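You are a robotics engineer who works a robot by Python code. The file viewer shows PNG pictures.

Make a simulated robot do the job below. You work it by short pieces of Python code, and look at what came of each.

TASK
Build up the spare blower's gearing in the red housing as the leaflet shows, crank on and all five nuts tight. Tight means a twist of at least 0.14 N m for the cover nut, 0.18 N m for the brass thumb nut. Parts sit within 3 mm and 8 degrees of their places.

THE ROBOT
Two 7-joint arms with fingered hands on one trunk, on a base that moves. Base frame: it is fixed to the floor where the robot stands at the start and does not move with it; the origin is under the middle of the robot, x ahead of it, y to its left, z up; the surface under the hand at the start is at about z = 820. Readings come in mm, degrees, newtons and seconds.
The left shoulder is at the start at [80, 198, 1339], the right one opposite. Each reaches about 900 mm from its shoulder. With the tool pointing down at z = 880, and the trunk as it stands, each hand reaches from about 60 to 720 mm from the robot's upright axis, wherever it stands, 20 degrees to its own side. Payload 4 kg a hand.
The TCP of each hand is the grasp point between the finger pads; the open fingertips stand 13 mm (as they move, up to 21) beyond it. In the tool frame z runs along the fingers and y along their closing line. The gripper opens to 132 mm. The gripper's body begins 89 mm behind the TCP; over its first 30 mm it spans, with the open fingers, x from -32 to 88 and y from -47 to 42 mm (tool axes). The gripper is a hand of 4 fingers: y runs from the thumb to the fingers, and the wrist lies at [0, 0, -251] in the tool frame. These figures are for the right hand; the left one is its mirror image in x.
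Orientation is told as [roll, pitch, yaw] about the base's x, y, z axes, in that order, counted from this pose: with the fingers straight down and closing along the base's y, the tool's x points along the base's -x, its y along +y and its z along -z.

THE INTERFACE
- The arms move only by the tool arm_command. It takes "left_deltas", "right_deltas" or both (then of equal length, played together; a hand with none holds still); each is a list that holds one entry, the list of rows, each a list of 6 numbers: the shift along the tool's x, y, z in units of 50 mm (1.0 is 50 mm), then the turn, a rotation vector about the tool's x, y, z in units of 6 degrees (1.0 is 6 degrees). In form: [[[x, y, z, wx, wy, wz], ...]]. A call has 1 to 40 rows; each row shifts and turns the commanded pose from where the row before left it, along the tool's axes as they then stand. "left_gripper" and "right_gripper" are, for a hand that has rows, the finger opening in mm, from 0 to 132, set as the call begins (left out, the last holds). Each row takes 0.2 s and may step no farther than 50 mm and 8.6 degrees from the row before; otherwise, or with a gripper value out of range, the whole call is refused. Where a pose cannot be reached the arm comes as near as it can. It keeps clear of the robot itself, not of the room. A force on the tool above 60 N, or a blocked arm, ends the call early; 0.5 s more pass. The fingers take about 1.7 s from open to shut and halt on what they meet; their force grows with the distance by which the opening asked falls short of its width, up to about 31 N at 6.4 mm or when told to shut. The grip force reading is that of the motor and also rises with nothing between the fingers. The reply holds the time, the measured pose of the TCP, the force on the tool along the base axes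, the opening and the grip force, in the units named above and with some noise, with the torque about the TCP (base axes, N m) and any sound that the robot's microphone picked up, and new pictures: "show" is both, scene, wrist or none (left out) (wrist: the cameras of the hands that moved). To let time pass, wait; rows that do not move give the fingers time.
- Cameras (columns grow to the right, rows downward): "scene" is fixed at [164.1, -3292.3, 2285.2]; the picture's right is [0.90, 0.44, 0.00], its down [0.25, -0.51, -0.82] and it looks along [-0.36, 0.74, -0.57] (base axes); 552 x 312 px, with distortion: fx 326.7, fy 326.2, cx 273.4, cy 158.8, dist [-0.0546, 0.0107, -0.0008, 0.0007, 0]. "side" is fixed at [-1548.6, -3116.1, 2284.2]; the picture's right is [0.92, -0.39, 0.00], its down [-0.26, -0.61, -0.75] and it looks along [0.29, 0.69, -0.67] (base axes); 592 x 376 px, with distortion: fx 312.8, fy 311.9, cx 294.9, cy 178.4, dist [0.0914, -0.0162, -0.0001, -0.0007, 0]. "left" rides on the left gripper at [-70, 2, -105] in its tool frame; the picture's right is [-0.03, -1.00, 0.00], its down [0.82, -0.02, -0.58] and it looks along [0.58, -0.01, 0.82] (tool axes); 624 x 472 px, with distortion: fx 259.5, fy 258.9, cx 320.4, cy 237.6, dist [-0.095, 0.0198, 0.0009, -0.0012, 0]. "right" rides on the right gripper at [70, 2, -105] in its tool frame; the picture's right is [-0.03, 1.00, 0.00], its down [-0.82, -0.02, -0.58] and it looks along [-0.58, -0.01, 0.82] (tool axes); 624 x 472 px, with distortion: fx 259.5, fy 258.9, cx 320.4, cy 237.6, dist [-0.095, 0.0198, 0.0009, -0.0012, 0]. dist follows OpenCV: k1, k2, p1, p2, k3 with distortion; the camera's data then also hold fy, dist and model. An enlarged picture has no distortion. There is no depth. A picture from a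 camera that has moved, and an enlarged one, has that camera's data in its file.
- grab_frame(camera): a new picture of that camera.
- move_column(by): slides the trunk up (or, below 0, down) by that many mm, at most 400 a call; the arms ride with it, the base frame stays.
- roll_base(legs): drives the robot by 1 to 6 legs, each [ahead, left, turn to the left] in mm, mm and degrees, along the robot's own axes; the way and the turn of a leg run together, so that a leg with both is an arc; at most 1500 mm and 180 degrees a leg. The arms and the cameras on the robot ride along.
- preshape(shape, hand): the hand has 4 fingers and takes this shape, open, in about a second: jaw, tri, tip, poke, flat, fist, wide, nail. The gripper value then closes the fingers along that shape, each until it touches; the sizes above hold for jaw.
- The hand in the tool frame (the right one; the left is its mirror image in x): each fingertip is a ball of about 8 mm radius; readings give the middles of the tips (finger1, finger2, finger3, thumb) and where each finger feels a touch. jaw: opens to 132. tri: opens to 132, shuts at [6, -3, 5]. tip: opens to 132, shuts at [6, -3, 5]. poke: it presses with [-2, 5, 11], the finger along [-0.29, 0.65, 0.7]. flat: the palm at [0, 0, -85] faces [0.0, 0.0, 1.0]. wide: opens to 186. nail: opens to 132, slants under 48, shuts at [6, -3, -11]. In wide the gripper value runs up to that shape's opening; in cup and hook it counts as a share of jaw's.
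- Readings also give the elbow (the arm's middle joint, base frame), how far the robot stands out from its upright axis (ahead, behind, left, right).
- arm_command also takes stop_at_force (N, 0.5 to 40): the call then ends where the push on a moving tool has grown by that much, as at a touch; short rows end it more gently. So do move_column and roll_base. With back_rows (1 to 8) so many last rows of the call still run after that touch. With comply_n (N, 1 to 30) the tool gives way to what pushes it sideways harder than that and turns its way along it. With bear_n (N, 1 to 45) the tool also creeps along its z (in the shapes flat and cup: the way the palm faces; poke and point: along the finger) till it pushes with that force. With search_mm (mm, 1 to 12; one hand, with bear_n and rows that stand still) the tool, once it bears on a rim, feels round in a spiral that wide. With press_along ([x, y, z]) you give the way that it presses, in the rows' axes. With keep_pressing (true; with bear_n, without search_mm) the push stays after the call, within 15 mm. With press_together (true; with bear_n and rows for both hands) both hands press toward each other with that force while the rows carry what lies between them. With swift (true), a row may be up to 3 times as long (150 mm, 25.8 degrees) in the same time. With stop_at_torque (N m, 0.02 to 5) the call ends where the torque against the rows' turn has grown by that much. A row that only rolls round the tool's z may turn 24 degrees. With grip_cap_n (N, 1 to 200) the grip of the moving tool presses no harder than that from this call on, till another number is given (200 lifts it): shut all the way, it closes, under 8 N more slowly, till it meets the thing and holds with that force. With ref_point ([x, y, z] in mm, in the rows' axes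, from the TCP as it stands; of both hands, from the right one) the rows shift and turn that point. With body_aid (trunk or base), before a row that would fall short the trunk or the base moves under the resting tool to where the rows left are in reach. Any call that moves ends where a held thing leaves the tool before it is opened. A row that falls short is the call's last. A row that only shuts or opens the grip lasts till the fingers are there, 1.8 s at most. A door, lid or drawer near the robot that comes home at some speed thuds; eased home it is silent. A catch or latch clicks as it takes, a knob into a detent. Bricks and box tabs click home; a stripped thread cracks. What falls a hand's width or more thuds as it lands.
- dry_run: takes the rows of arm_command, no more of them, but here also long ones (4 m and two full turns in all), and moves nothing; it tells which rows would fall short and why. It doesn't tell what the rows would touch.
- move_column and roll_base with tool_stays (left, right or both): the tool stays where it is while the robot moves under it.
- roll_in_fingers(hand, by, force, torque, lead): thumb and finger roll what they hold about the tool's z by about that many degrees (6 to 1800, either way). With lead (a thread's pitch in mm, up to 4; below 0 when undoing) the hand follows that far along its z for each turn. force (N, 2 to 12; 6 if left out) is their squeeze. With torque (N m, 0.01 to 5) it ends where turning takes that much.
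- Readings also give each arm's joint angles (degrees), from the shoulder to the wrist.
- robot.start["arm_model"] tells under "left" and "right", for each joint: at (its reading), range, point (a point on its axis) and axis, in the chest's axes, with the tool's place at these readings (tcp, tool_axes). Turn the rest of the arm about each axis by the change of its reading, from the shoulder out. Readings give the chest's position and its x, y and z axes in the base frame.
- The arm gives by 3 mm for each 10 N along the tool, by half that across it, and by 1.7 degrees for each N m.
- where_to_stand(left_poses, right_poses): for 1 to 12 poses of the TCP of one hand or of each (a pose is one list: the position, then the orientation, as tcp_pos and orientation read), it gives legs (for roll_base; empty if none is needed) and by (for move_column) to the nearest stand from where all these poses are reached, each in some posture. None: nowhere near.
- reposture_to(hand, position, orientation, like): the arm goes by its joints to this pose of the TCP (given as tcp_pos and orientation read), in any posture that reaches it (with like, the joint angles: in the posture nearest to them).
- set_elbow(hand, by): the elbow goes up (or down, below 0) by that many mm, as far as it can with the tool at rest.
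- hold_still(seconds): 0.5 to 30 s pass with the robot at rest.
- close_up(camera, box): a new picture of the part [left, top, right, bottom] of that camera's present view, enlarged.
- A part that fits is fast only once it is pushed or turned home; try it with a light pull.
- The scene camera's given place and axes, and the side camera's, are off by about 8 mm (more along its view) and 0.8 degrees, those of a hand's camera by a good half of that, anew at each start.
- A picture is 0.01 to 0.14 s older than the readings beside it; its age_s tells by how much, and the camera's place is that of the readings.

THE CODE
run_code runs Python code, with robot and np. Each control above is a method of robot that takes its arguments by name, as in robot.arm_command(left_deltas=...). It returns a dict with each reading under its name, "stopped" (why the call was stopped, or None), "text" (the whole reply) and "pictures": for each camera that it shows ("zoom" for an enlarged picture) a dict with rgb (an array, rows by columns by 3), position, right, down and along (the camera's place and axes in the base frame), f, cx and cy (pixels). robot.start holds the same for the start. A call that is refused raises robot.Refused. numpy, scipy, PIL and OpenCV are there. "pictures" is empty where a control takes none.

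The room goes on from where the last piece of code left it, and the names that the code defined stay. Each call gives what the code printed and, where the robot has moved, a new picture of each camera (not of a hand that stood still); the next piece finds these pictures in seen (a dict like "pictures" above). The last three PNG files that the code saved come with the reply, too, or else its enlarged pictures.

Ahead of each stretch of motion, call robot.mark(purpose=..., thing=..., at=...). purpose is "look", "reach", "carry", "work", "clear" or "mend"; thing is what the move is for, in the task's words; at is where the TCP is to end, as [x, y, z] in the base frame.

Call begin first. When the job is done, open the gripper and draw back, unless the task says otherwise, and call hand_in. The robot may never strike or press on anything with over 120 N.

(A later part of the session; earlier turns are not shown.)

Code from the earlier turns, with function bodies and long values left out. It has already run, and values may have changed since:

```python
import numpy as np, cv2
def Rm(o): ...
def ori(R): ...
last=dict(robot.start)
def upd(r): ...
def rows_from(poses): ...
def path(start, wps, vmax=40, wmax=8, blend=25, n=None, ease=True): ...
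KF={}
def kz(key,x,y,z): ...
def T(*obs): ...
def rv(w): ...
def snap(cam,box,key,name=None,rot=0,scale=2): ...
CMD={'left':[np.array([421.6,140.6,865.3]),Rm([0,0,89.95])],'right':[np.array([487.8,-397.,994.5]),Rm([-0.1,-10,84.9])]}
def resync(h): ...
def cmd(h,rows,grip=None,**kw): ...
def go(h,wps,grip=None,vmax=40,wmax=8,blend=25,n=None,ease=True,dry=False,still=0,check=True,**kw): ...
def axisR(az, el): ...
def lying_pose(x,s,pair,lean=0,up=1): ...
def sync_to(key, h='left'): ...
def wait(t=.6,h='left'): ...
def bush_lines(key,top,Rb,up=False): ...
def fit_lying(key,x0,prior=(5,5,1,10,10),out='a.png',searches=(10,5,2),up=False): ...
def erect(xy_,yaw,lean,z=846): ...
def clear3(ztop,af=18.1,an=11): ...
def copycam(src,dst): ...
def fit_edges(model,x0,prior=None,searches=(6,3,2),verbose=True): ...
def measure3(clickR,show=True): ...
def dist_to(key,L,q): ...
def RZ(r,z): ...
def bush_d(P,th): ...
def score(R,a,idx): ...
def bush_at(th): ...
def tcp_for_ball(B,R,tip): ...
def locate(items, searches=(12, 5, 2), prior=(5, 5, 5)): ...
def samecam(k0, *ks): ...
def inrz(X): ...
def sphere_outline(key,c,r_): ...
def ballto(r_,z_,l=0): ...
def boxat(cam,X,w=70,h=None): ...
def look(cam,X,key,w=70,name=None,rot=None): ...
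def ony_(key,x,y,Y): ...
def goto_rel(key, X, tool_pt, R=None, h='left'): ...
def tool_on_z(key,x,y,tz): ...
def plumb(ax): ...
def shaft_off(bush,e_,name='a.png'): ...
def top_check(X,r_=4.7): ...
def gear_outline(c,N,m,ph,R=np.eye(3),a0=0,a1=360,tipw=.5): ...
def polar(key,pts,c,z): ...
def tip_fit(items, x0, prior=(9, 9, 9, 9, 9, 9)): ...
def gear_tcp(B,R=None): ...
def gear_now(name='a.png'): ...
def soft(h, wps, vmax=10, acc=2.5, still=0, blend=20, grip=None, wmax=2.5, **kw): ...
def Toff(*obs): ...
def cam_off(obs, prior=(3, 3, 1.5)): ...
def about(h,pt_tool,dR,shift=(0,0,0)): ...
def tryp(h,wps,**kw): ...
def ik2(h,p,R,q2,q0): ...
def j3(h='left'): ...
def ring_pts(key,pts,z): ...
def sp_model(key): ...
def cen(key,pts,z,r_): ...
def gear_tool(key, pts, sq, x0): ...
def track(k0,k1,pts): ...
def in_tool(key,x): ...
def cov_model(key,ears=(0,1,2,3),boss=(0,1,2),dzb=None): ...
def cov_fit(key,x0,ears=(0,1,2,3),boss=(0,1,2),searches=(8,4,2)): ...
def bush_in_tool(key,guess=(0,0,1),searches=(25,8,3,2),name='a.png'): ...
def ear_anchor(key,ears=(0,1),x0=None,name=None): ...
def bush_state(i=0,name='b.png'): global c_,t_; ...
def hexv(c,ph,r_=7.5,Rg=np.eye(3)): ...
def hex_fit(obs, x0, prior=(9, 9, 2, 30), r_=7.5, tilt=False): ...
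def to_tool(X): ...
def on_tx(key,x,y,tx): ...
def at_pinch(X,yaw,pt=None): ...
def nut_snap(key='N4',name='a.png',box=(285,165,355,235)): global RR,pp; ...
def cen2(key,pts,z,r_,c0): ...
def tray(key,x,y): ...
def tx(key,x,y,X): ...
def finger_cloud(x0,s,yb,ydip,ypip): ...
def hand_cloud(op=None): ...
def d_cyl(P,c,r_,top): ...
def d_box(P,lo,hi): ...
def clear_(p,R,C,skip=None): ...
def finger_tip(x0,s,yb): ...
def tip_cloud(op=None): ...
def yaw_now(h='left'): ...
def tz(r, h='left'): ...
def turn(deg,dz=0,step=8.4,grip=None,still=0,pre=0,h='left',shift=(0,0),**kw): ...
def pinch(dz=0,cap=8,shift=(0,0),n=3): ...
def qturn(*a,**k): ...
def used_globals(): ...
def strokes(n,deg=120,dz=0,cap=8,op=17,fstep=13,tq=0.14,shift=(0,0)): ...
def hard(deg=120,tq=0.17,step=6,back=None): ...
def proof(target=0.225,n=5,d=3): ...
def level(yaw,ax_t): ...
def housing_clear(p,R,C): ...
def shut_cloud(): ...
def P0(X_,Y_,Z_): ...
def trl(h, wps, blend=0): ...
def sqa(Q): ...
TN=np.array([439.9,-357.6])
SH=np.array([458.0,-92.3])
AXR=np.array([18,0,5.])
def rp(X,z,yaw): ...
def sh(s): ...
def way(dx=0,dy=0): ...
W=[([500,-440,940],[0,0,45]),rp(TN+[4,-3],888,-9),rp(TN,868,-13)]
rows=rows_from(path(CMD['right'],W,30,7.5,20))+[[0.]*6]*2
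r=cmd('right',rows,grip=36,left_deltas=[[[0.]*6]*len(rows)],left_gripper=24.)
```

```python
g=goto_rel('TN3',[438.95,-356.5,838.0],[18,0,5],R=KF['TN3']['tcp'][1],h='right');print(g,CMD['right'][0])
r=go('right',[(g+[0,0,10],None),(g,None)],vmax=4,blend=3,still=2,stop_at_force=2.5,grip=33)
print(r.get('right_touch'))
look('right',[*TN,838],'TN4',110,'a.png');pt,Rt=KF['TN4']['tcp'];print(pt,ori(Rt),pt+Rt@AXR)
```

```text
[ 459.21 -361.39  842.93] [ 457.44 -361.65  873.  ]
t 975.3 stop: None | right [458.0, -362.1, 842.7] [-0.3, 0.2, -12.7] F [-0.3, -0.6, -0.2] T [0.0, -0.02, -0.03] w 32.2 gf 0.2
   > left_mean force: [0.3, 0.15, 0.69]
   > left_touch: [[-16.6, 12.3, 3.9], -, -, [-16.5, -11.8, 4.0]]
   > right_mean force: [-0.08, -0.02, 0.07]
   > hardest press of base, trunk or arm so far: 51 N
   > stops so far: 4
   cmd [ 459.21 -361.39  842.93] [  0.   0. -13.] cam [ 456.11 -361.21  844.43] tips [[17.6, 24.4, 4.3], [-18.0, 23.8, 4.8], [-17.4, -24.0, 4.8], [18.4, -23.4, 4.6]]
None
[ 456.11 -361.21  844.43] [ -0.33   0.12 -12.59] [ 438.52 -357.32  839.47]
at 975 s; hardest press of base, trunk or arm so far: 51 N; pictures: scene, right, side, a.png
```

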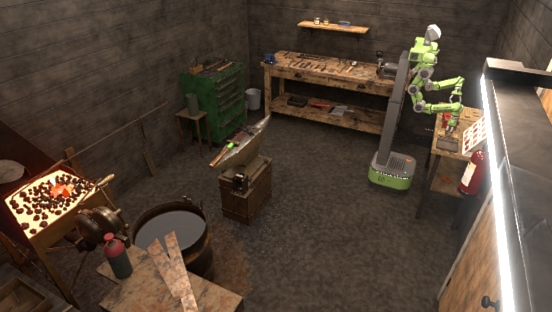

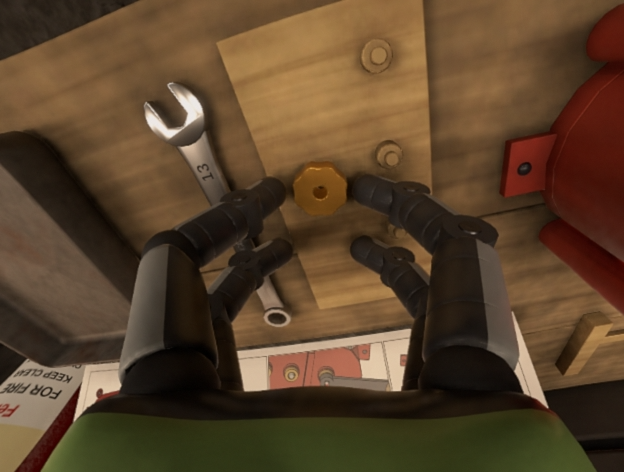

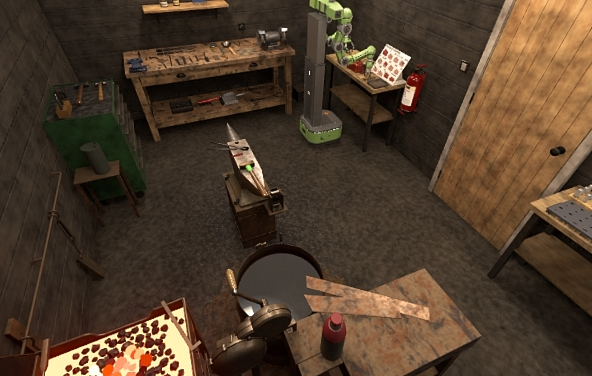

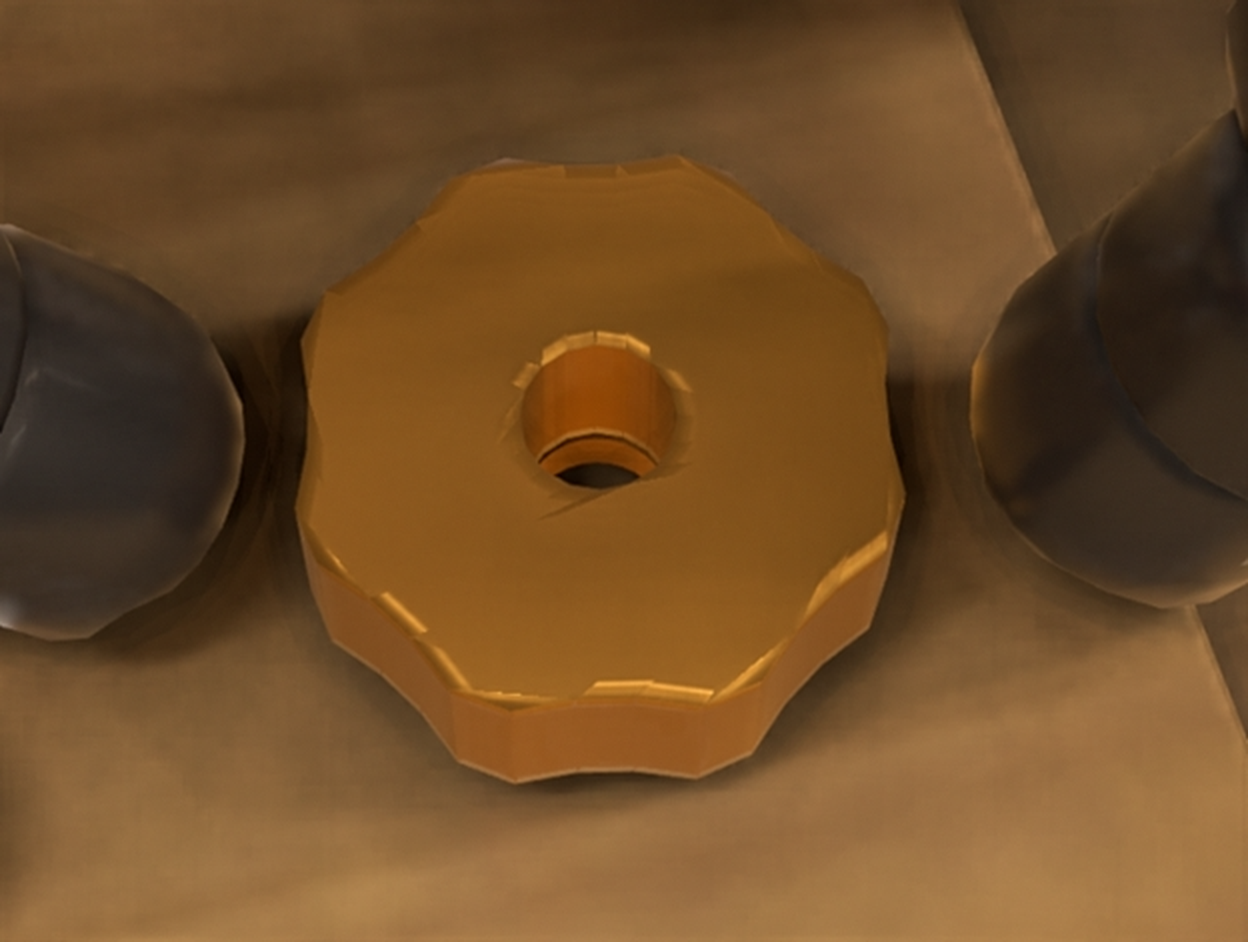

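```python
P4=((313,315),(475,168),(705,162),(880,305),(897,520),(735,700),(487,703),(303,535))
P3=((365,322),(500,192),(688,187),(828,315),(845,495),(715,645),(505,648),(362,505))
for z in(839,840.5,842):
    o=[]
    for k,P in(('TN3',P3),('TN4',P4)):
        L=np.array([kz(k,*q,z) for q in P]);c=L.mean(0);o+=[c,np.linalg.norm(L-c,axis=1).mean().round(2)]
    print(z,*o,'tool',Rt.T@(c-pt))
print(T(('TN3',603,407),('TN4',599,417)))
for z in (840.5,):
    a=kz('TN4',610,700,z);b=KF['TN4']['position'];d=kz('TN4',610,769,z)-b
    s=np.linalg.norm((a-b)[:2])/np.linalg.norm(d[:2]);print('rim bottom',b+d*s,a)
```

```text
839 [ 439.52 -356.63  839.  ] 13.5 [ 439.28 -356.5   839.  ] 13.72 tool [17.43  0.96  5.46]
840.5 [ 438.96 -356.47  840.5 ] 13.36 [ 438.6  -356.32  840.5 ] 13.54 tool [18.14  0.99  3.96]
842 [ 438.39 -356.32  842.  ] 13.22 [ 437.93 -356.13  842.  ] 13.36 tool [18.84  1.01  2.46]
(array([ 440.8 , -357.  ,  835.61]), [0.09, 0.09])
rim bottom [ 426.35 -353.71  832.04] [ 426.37 -353.63  840.5 ]
at 975 s; hardest press of base, trunk or arm so far: 51 N; pictures: none, as the robot has not moved
```

```python
R_=CMD['right'][1];d=R_@np.array([0.5,0.5,0]);d[2]=0
r=go('right',[(CMD['right'][0]+d+[0,0,-1.6],None)],vmax=0.8,ease=False,still=1,stop_at_force=1.5)
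print(r.get('right_touch'))
r=cmd('right',[[0.]*6]*3,grip=0,grip_cap_n=16);print(r.get('right_touch'))
look('right',[*TN,838],'TN5',110,'a.png');pt,Rt=KF['TN5']['tcp'];print(pt,ori(Rt),pt+Rt@AXR)
```

```text
t 976.4 stop: stopped in row 3 (right hand): the force on the tool changed by as much as was asked; the commanded pose now lies on the row's line, as far along as the tool got | right [457.9, -362.3, 843.1] [-0.3, 0.1, -12.7] F [-0.1, -0.5, 1.2] T [0.05, -0.01, 0.01] w 32.5 gf 0.2
   > left_touch: [[-16.6, 12.7, 3.5], -, -, [-16.7, -11.9, 4.4]]
   > right_touch: [[16.5, 23.3, 15.1], [-19.8, 23.6, 13.4], -, -]
   > hardest press of base, trunk or arm so far: 51 N
   > stops so far: 4
   > stopped in row 3 (right hand): the force on the tool changed by as much as was asked; the commanded pose now lies on the row's line, as far along as the tool got
   resynced
   cmd [ 457.58 -362.1   842.73] [ -0.3   0.1 -12.7] cam [ 456.82 -361.62  841.85] tips [[17.6, 24.4, 4.3], [-18.0, 23.8, 4.8], [-17.4, -24.0, 4.8], [18.4, -23.4, 4.6]]
[[16.5, 23.3, 15.1], [-19.8, 23.6, 13.4], None, None]
t 977.9 stop: None | right [457.9, -362.6, 843.3] [-0.3, 0.1, -12.7] F [0.4, -0.6, 1.1] T [-0.02, 0.0, 0.02] w 19.5 gf 11.7
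   > left_mean force: [0.1, 0.04, 0.07]
   > left_touch: [[-17.2, 13.3, 4.5], -, -, [-16.9, -11.2, 4.4]]
   > right_mean force: [0.3, -0.05, 1.88]
   > right_touch: [-, [-20.1, 4.4, 14.0], -, [18.3, -19.4, 10.5]]
   > hardest press of base, trunk or arm so far: 51 N
   > stops so far: 4
   cmd [ 457.58 -362.1   842.73] [ -0.3   0.1 -12.7] cam [ 456.82 -361.77  842.07] tips [[17.1, 22.3, 4.7], [-17.3, 6.4, 4.9], [-18.0, -20.0, 5.2], [17.7, -19.6, 6.3]]
[None, [-20.1, 4.4, 14.0], None, [18.3, -19.4, 10.5]]
[ 456.82 -361.77  842.07] [ -0.36   0.09 -12.67] [ 439.24 -357.86  837.09]
at 978 s; hardest press of base, trunk or arm so far: 51 N; pictures: scene, right, side, a.png
```

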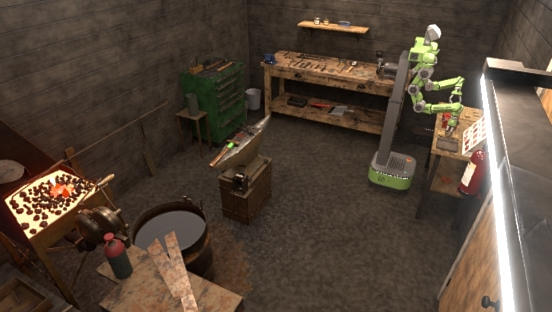

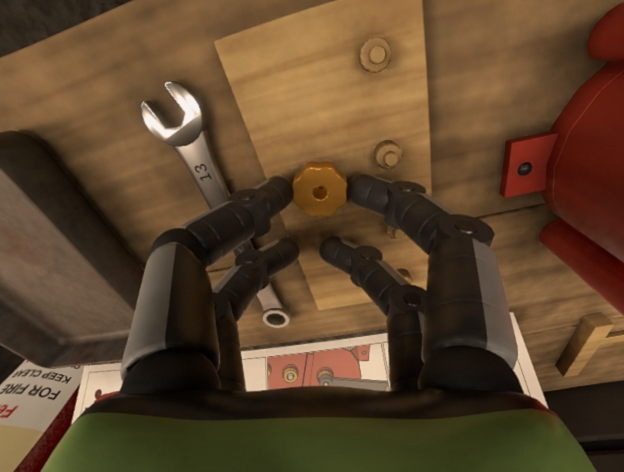

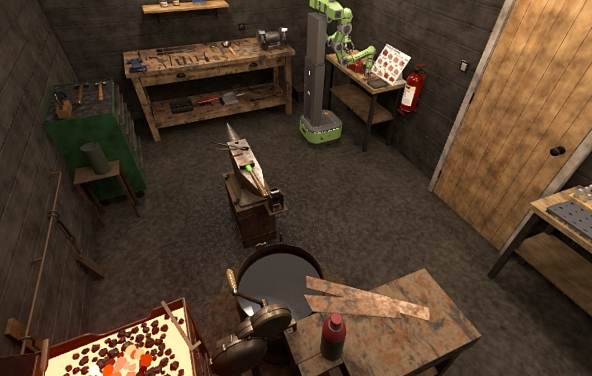

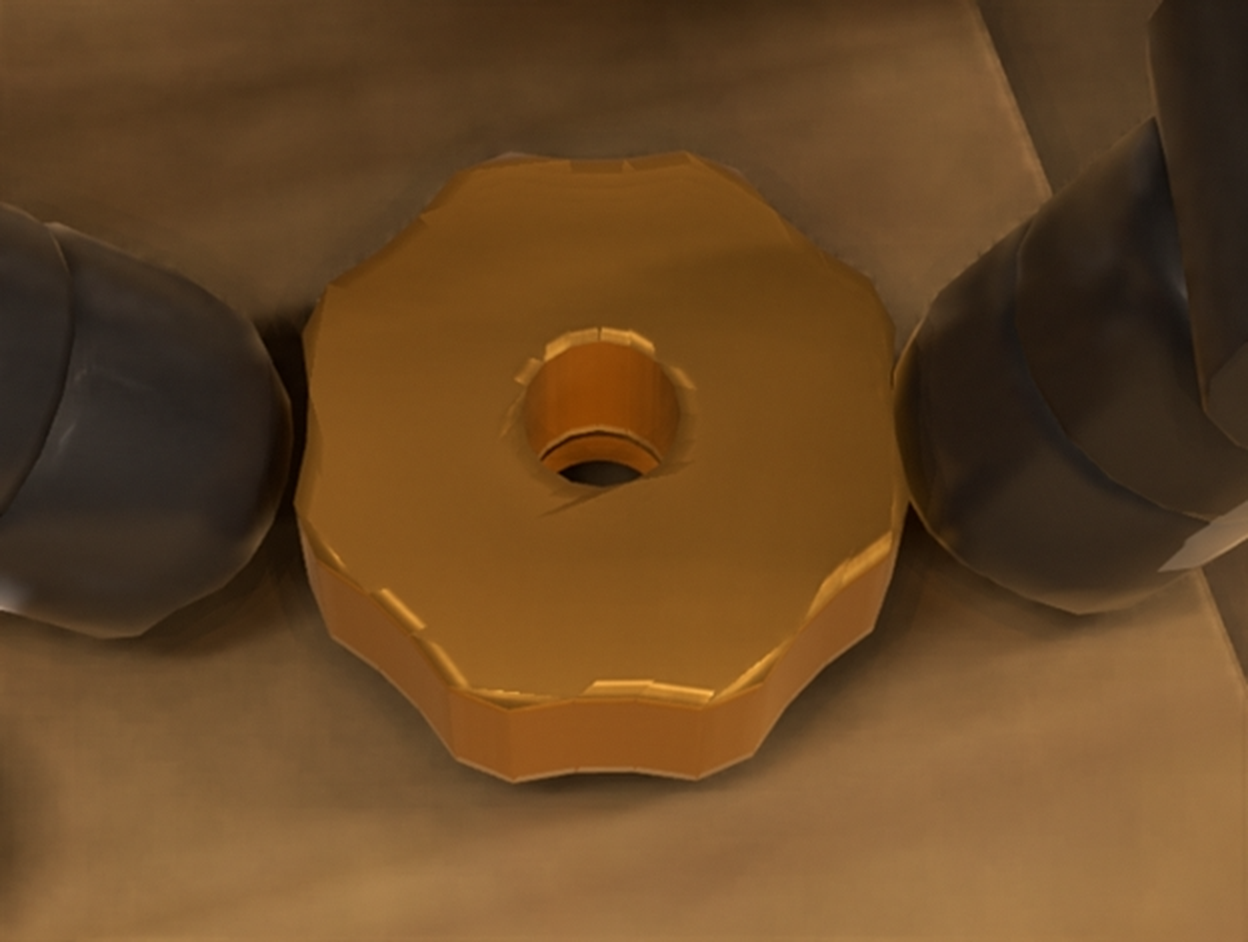

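```python
R_=CMD['right'][1];d=R_.T@np.array([0,0,0.8])/50
r=cmd('right',[[float(q) for q in d]+[0.]*3]+[[0.]*6]*3,grip=0,grip_cap_n=16);print(r.get('right_touch'))
look('right',[*TN,838],'TN6',110,'a.png');pt,Rt=KF['TN6']['tcp'];print(pt,ori(Rt),pt+Rt@AXR)
```

```text
t 978.9 stop: None | right [458.4, -360.9, 844.0] [-0.3, 0.1, -12.7] F [0.1, -0.3, -0.6] T [-0.02, -0.01, 0.0] w 16.2 gf 15.9
   > left_mean force: [0.22, 0.14, 0.43]
   > left_touch: [[-17.2, 12.7, 3.8], -, -, [-16.9, -12.1, 3.6]]
   > right_mean force: [-0.08, -0.32, -0.31]
   > right_touch: [[18.6, 14.3, 5.2], -, -, [19.1, -12.0, 5.2]]
   > hardest press of base, trunk or arm so far: 51 N
   > stops so far: 4
   cmd [ 457.58 -362.1   843.53] [ -0.3   0.1 -12.7] cam [ 455.94 -360.37  843.62] tips [[18.0, 19.3, 4.9], [-18.2, -1.1, 2.4], [-17.8, -11.6, 3.2], [18.1, -16.6, 4.4]]
[[18.6, 14.3, 5.2], None, None, [19.1, -12.0, 5.2]]
[ 455.94 -360.37  843.62] [ -0.44   0.12 -12.63] [ 438.36 -356.47  838.66]
at 979 s; hardest press of base, trunk or arm so far: 51 N; pictures: scene, right, side, a.png
```

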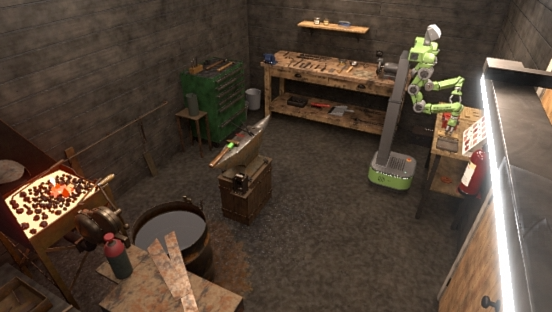

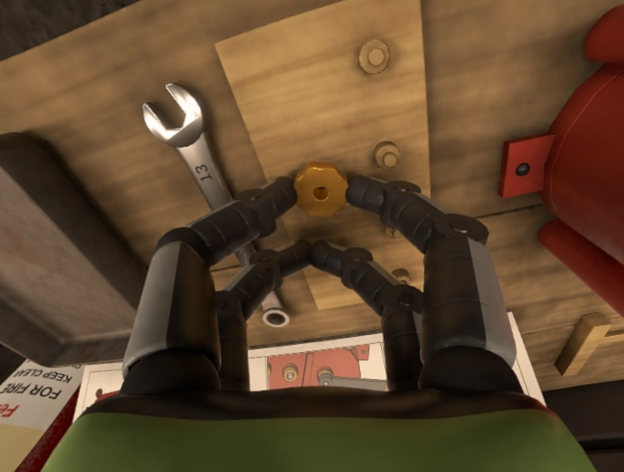

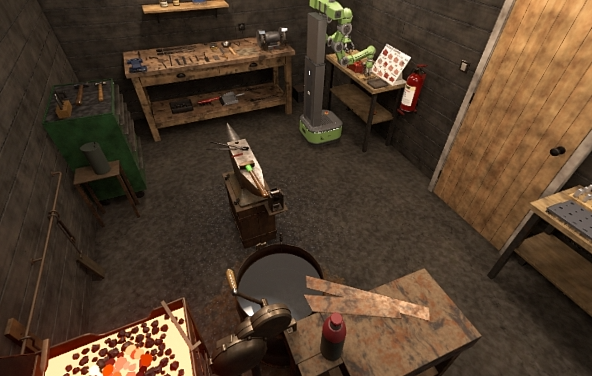

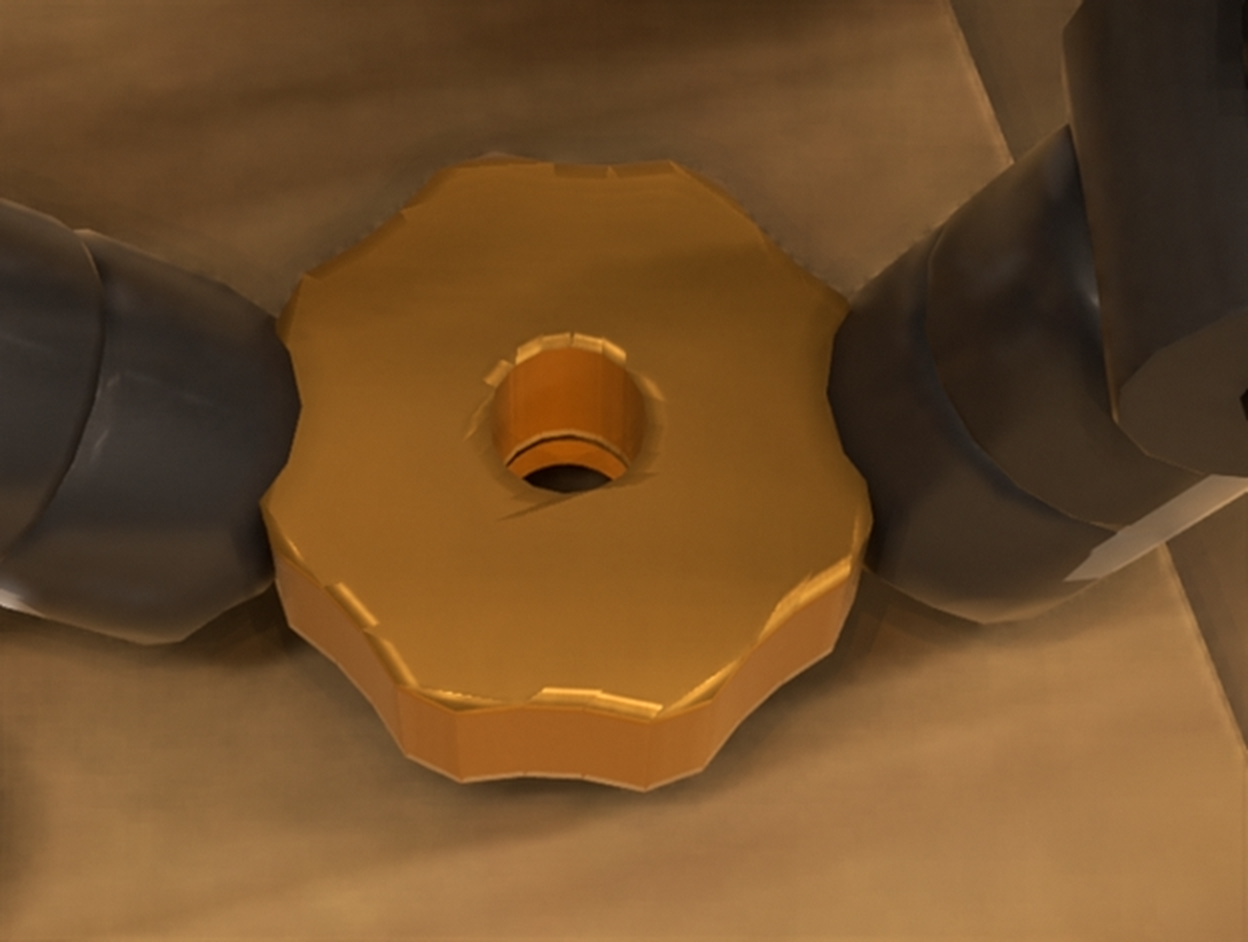

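```python
robot.mark(purpose='carry',thing='brass thumb nut',at=[440,-92,951])
def tsnap(key,name='a.png'):
    global pt,Rt
    snap('right',[275,150,365,240],key,name,rot=180);pt,Rt=KF[key]['tcp']
tsnap('TN7','a.png')
r=soft('right',[(CMD['right'][0]+[0,0,25],Rm([0,0,-12.7]))],vmax=8,acc=2,still=2);print(r.get('right_touch'))
tsnap('TN8','b.png')
```

```text
t 980.8 stop: None | right [457.7, -362.6, 868.1] [0.2, -0.2, -13.2] F [-0.6, -0.2, -0.4] T [-0.03, 0.01, 0.01] w 16.2 gf 16.1
   > left_mean force: [0.12, 0.08, 0.43]
   > left_touch: [[-16.3, 12.8, 4.0], -, -, [-17.0, -11.5, 4.1]]
   > right_mean force: [-0.05, -0.25, -0.42]
   > right_touch: [[18.1, 14.4, 5.2], -, -, [18.6, -11.6, 4.6]]
   > hardest press of base, trunk or arm so far: 51 N
   > stops so far: 4
   cmd [ 457.58 -362.1   868.53] [  0.    0.  -12.7] cam [ 455.75 -362.5   867.49] tips [[18.0, 19.3, 4.9], [-18.2, -1.1, 2.4], [-17.8, -11.6, 3.2], [18.1, -16.6, 4.4]]
[[18.1, 14.4, 5.2], None, None, [18.6, -11.6, 4.6]]
at 981 s; hardest press of base, trunk or arm so far: 51 N; pictures: scene, right, side, a.png, b.png
```

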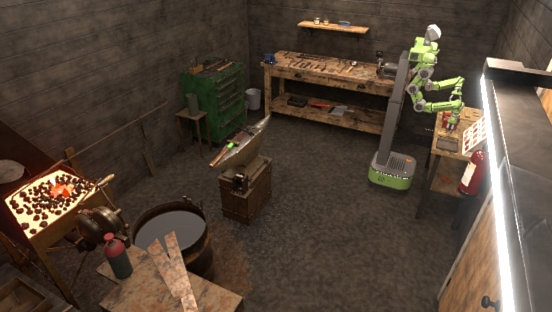

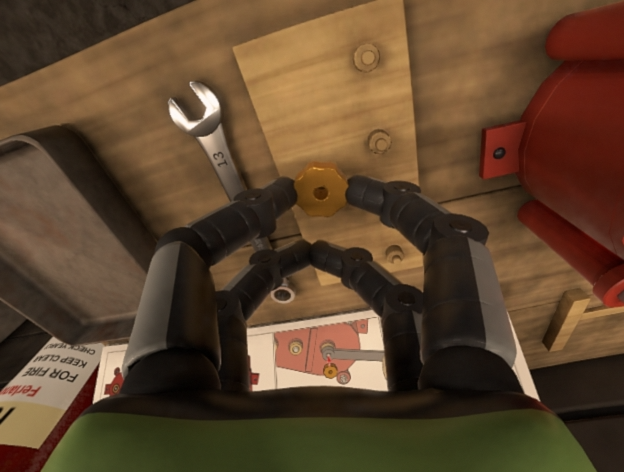

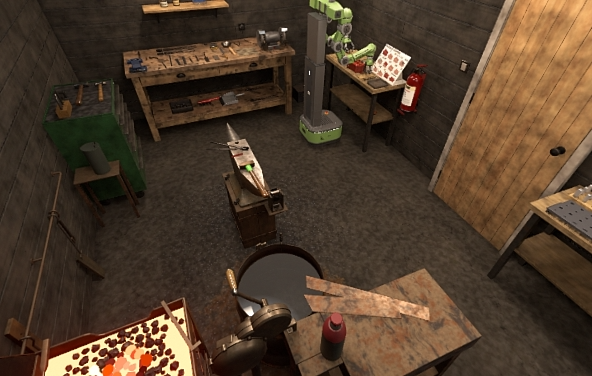

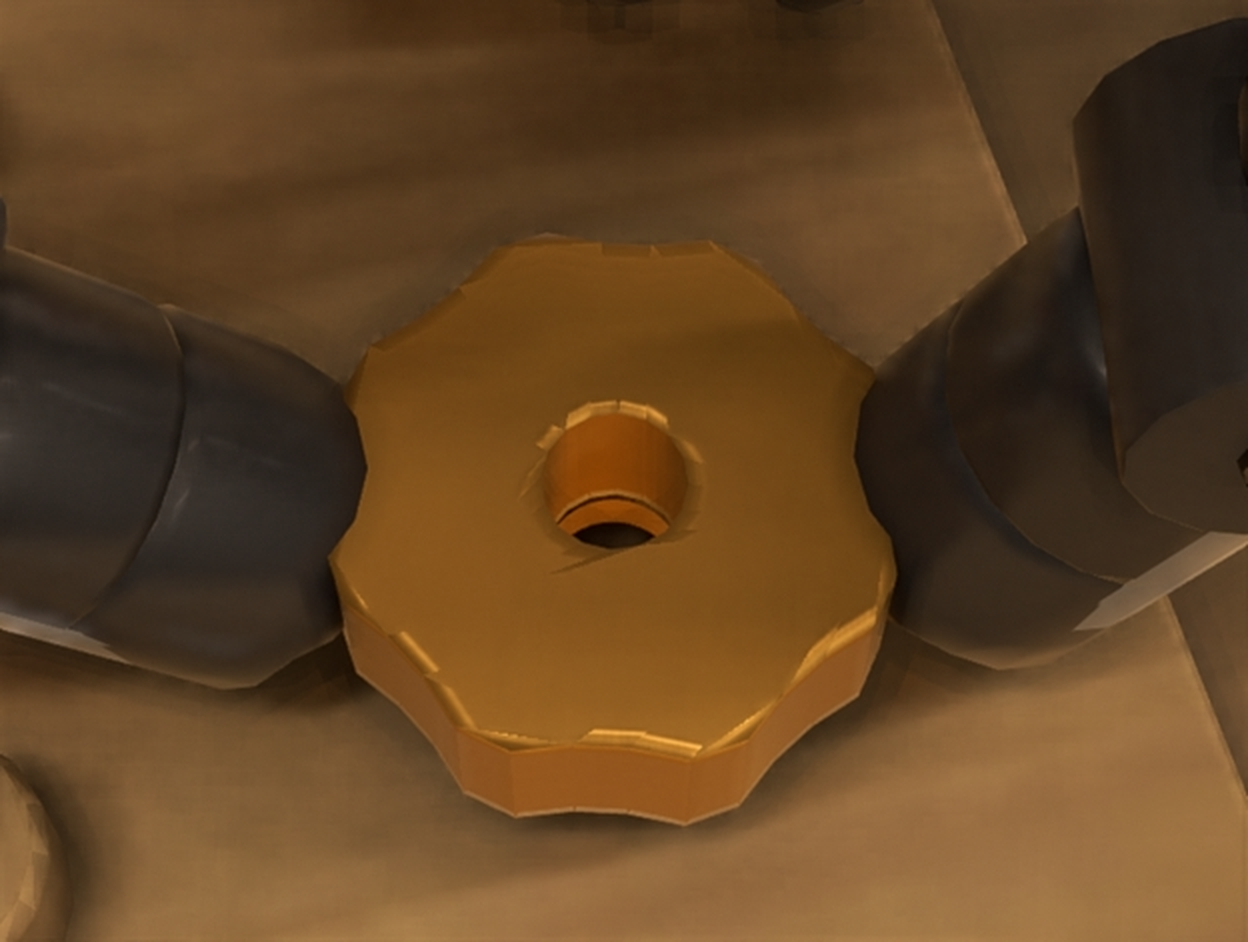

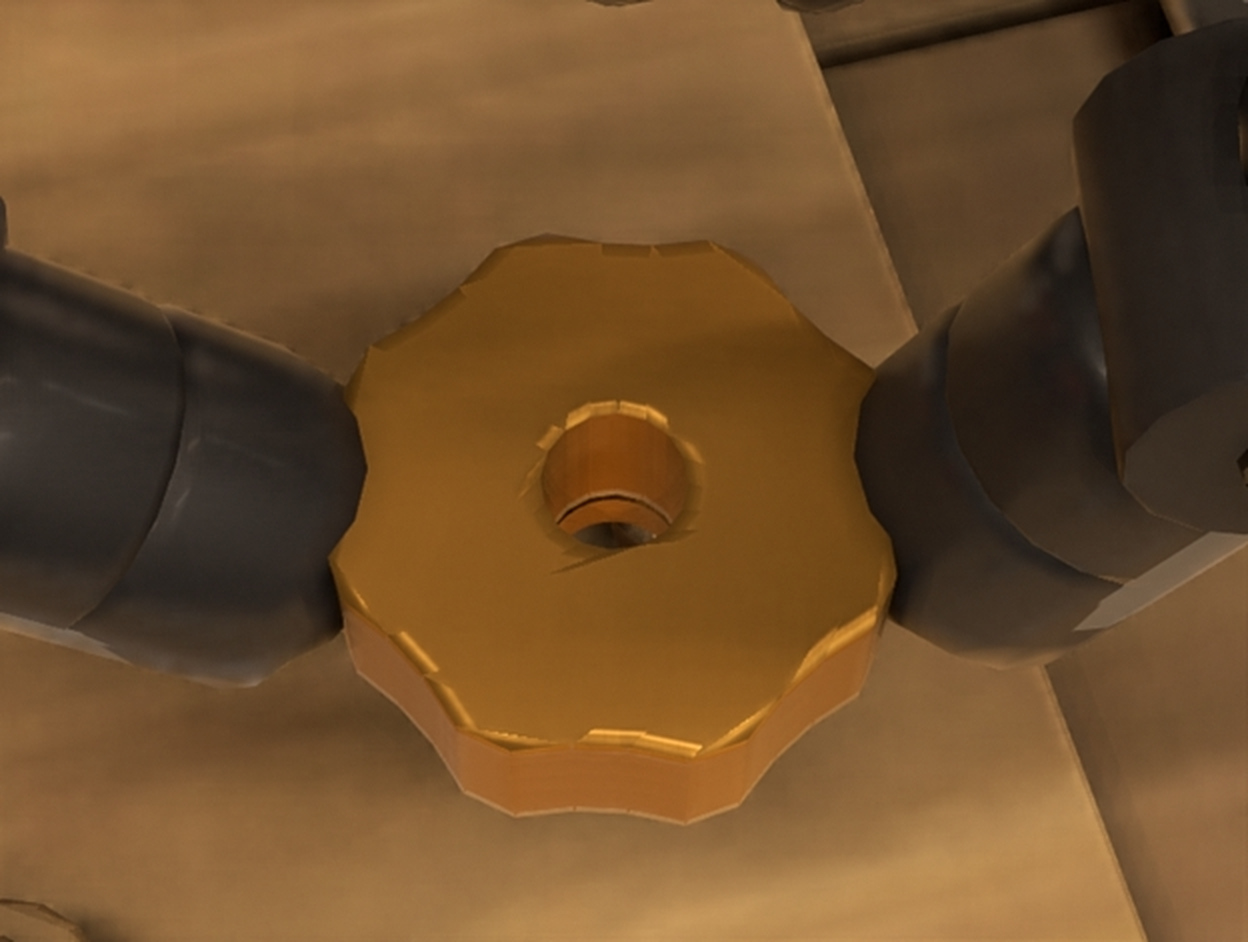

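```python
def tool_at(key,q,zt):
    p_,R_=KF[key]['tcp'];o=R_.T@(KF[key]['position']-p_);d=R_.T@(kz(key,*q,p_[2]-zt)-p_)-o;return o+d*(zt-o[2])/d[2]
nt=tool_at('TN8',(616,480),2.6);print('nut top in tool',nt)
nbR=nt+[0,0,12.5]
def np_(X,z,yaw):
    R_=Rm([0,0,yaw]);return (np.r_[X,z]-R_@nbR,R_)
W=[np_(TN+[14,40],912,12),np_(TN+[20,110],948,55),np_(SH+[1,-60],956,125),np_(SH+[0.5,-4],953,176),np_(SH+[0.5,0],948.5,180)]
r=soft('right',W,vmax=24,acc=5,wmax=7.6,blend=20,still=2);print(r.get('right_touch'))
tsnap('TN9','a.png');print(pt,ori(Rt),pt+Rt@nbR)
snap('left',[285,5,365,85],'TL1','b.png',rot=180)
```

```text
nut top in tool [18.32  1.27  2.6 ]
t 987.5 stop: None | right [441.9, -90.6, 961.9] [-0.1, 0.2, 179.7] F [0.7, 0.6, -0.2] T [-0.01, 0.0, 0.0] w 16.1 gf 15.8
   > left_mean force: [0.09, -0.46, 0.28]
   > left_touch: [[-16.4, 13.1, 3.9], -, -, [-17.4, -11.4, 4.0]]
   > right_mean force: [0.15, -0.11, -0.55]
   > right_touch: [[17.7, 14.1, 5.2], -, -, [18.3, -12.3, 4.7]]
   > hardest press of base, trunk or arm so far: 51 N
   > stops so far: 4
   cmd [440.18 -91.03 963.6 ] [  0.   0. 180.] cam [442.86 -88.47 964.  ] tips [[18.0, 19.3, 4.9], [-18.2, -1.1, 2.4], [-17.8, -11.6, 3.2], [18.1, -16.6, 4.4]]
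[[17.7, 14.1, 5.2], None, None, [18.3, -12.3, 4.7]]
[442.86 -88.47 964.  ] [ -0.13   0.13 179.78] [461.2  -89.78 948.94]
at 988 s; hardest press of base, trunk or arm so far: 51 N; pictures: scene, right, side, a.png, b.png
```

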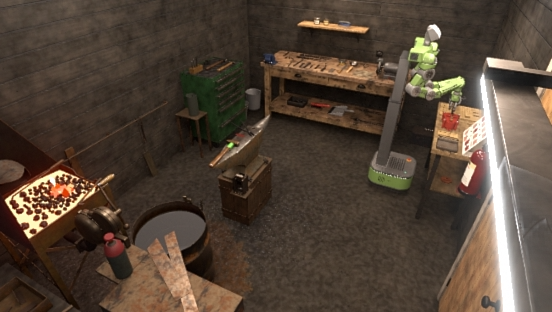

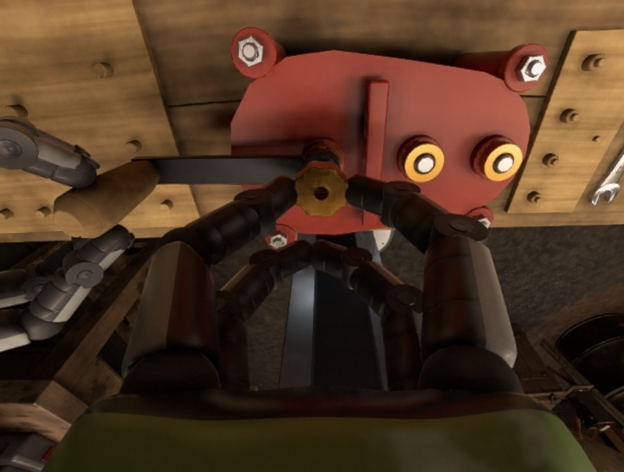

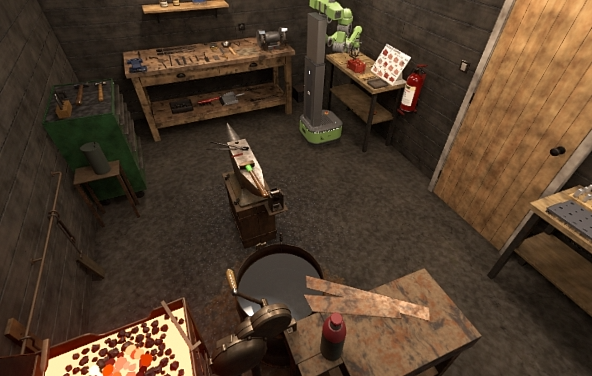

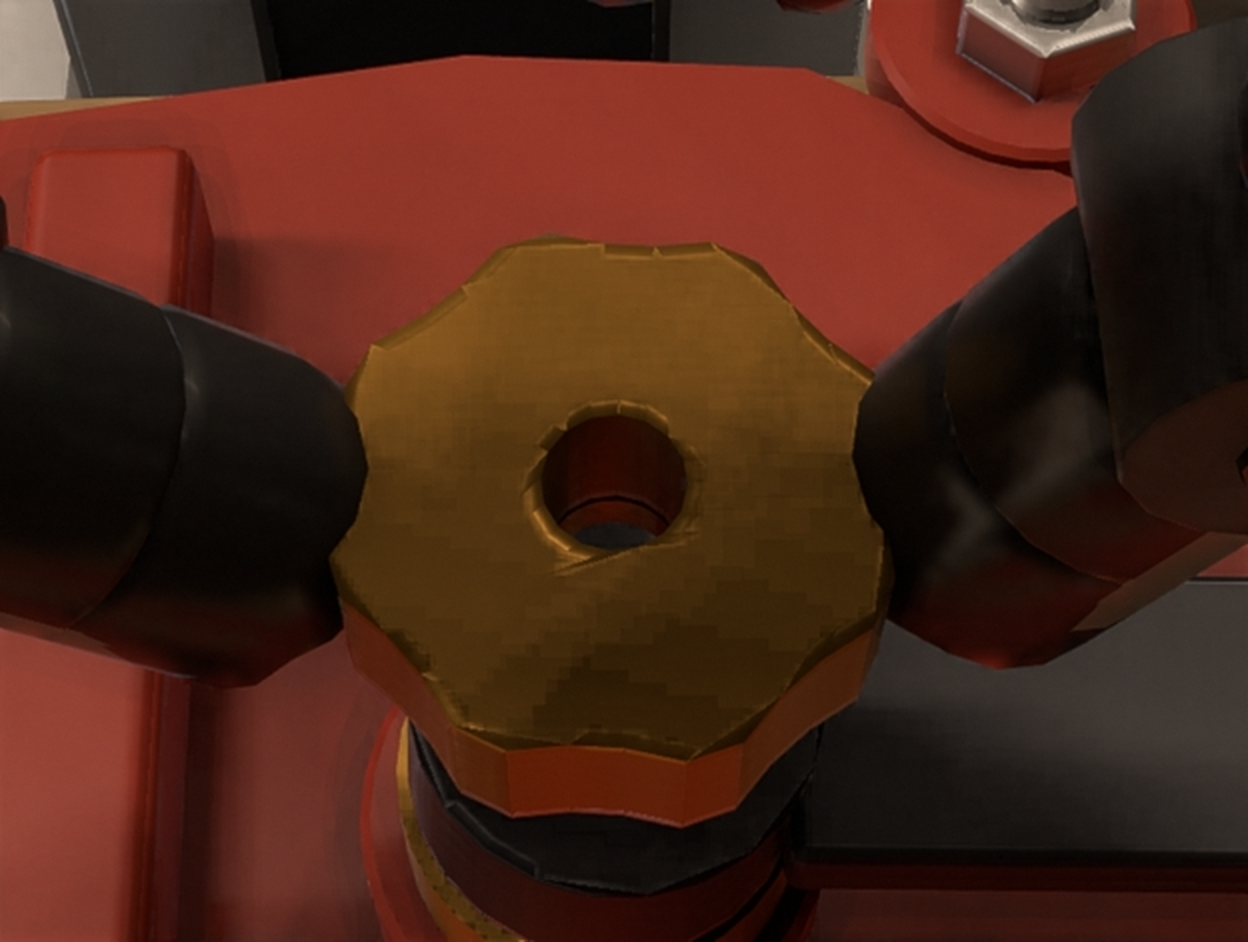

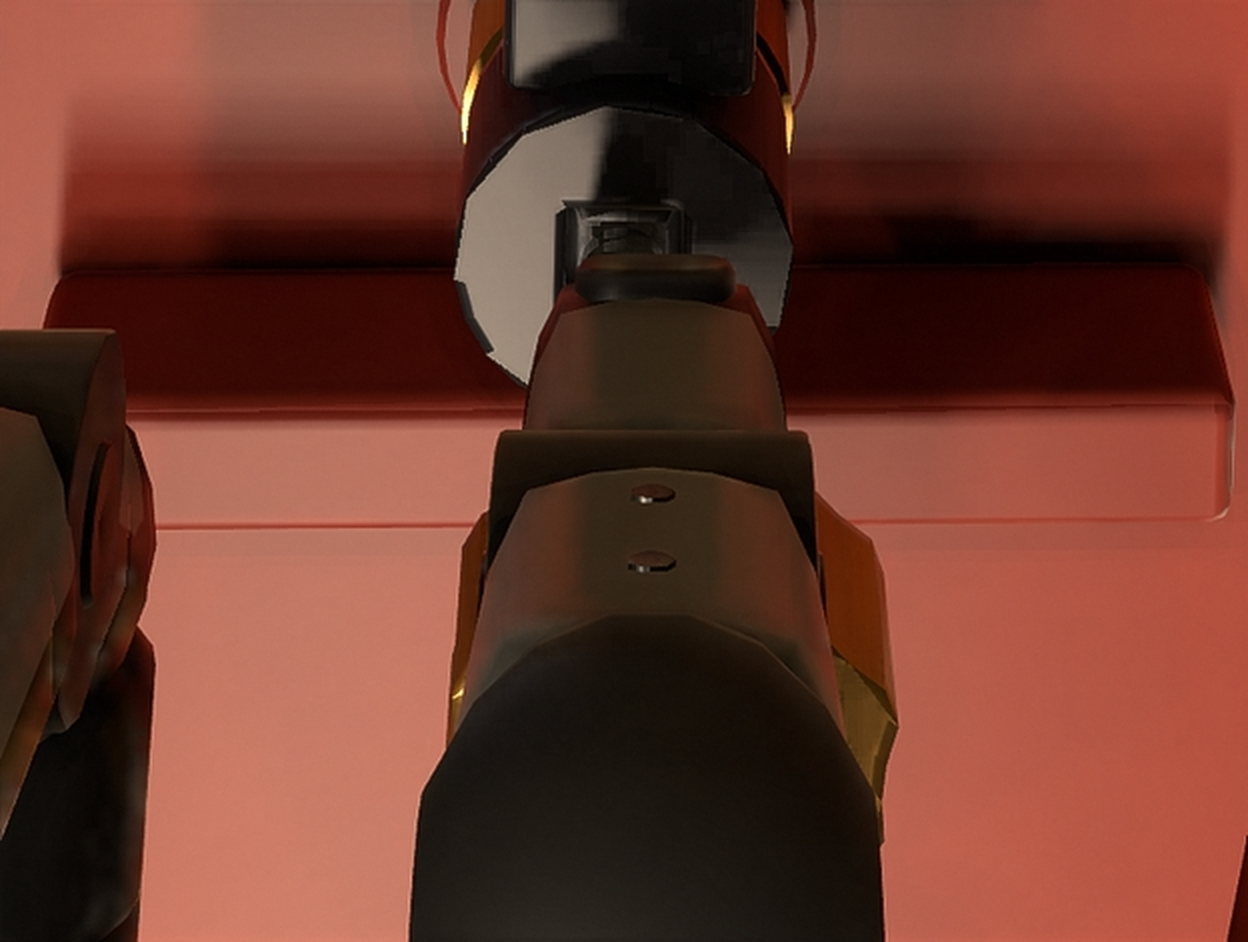

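```python
c,rm=cen2('TN9',[(412,735),(445,805),(540,878),(640,893),(770,830),(818,735)],928.3,11.8,SH);print('hub (right cam)',c,rm,'nut',pt+Rt@nbR)
for z in(925,931): print(z,cen2('TN9',[(412,735),(445,805),(540,878),(640,893),(770,830),(818,735)],z,11.8,SH))
print('bush',cen2('TN9',[(398,760),(402,810),(425,875),(480,932)],914.5,13,SH))
print('hub (left cam)',ony_('TL1',624,258,-92.3))
a,b=ony_('TL1',450,700,-87.3),ony_('TL1',897,722,-87.3);print(a,b,(a+b)/2)
a,b=ony_('TL1',462,545,-87.3),ony_('TL1',884,570,-87.3);print(a,b,(a+b)/2)
```

```text
hub (right cam) [458.23 -89.63] 0.08 nut [461.2  -89.78 948.94]
925 (array([457.3 , -89.59]), np.float64(0.24))
931 (array([458.98, -89.65]), np.float64(0.22))
bush (array([457.64, -89.97]), np.float64(0.11))
hub (left cam) [455.94 -92.3  924.9 ]
[446.54 -87.3  959.58] [472.24 -87.3  960.98] [459.39 -87.3  960.28]
[446.5  -87.3  950.35] [472.21 -87.3  952.1 ] [459.36 -87.3  951.22]
at 988 s; hardest press of base, trunk or arm so far: 51 N; pictures: none, as the robot has not moved
```

```python
p0=CMD['right'][0].copy()
r=go('right',[(p0+[-3.2,-0.1,-7],None)],vmax=3,still=2);print(r.get('right_touch'))
tsnap('TN10','a.png');print(pt,ori(Rt),pt+Rt@nbR)
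snap('left',[285,5,365,85],'TL2','b.png',rot=180)
```

```text
t 989.0 stop: None | right [439.1, -90.5, 957.1] [-0.1, 0.2, 179.6] F [0.8, -1.0, -0.5] T [0.0, 0.02, 0.03] w 16.1 gf 15.5
   > left_mean force: [-0.73, -0.37, -0.07]
   > left_touch: [[-16.7, 12.7, 4.2], -, -, [-17.1, -11.8, 3.6]]
   > right_mean force: [-0.01, -0.32, -0.76]
   > right_touch: [[18.5, 13.1, 4.7], -, -, [18.6, -12.5, 4.8]]
   > hardest press of base, trunk or arm so far: 51 N
   > stops so far: 4
   cmd [436.98 -91.13 956.6 ] [  0.   0. 180.] cam [440.09 -89.33 955.63] tips [[18.0, 19.3, 4.9], [-18.2, -1.1, 2.4], [-17.8, -11.6, 3.2], [18.1, -16.6, 4.4]]
[[18.5, 13.1, 4.7], None, None, [18.6, -12.5, 4.8]]
[440.09 -89.33 955.63] [ -0.06   0.11 179.73] [458.43 -90.68 940.56]
at 989 s; hardest press of base, trunk or arm so far: 51 N; pictures: scene, right, side, a.png, b.png
```

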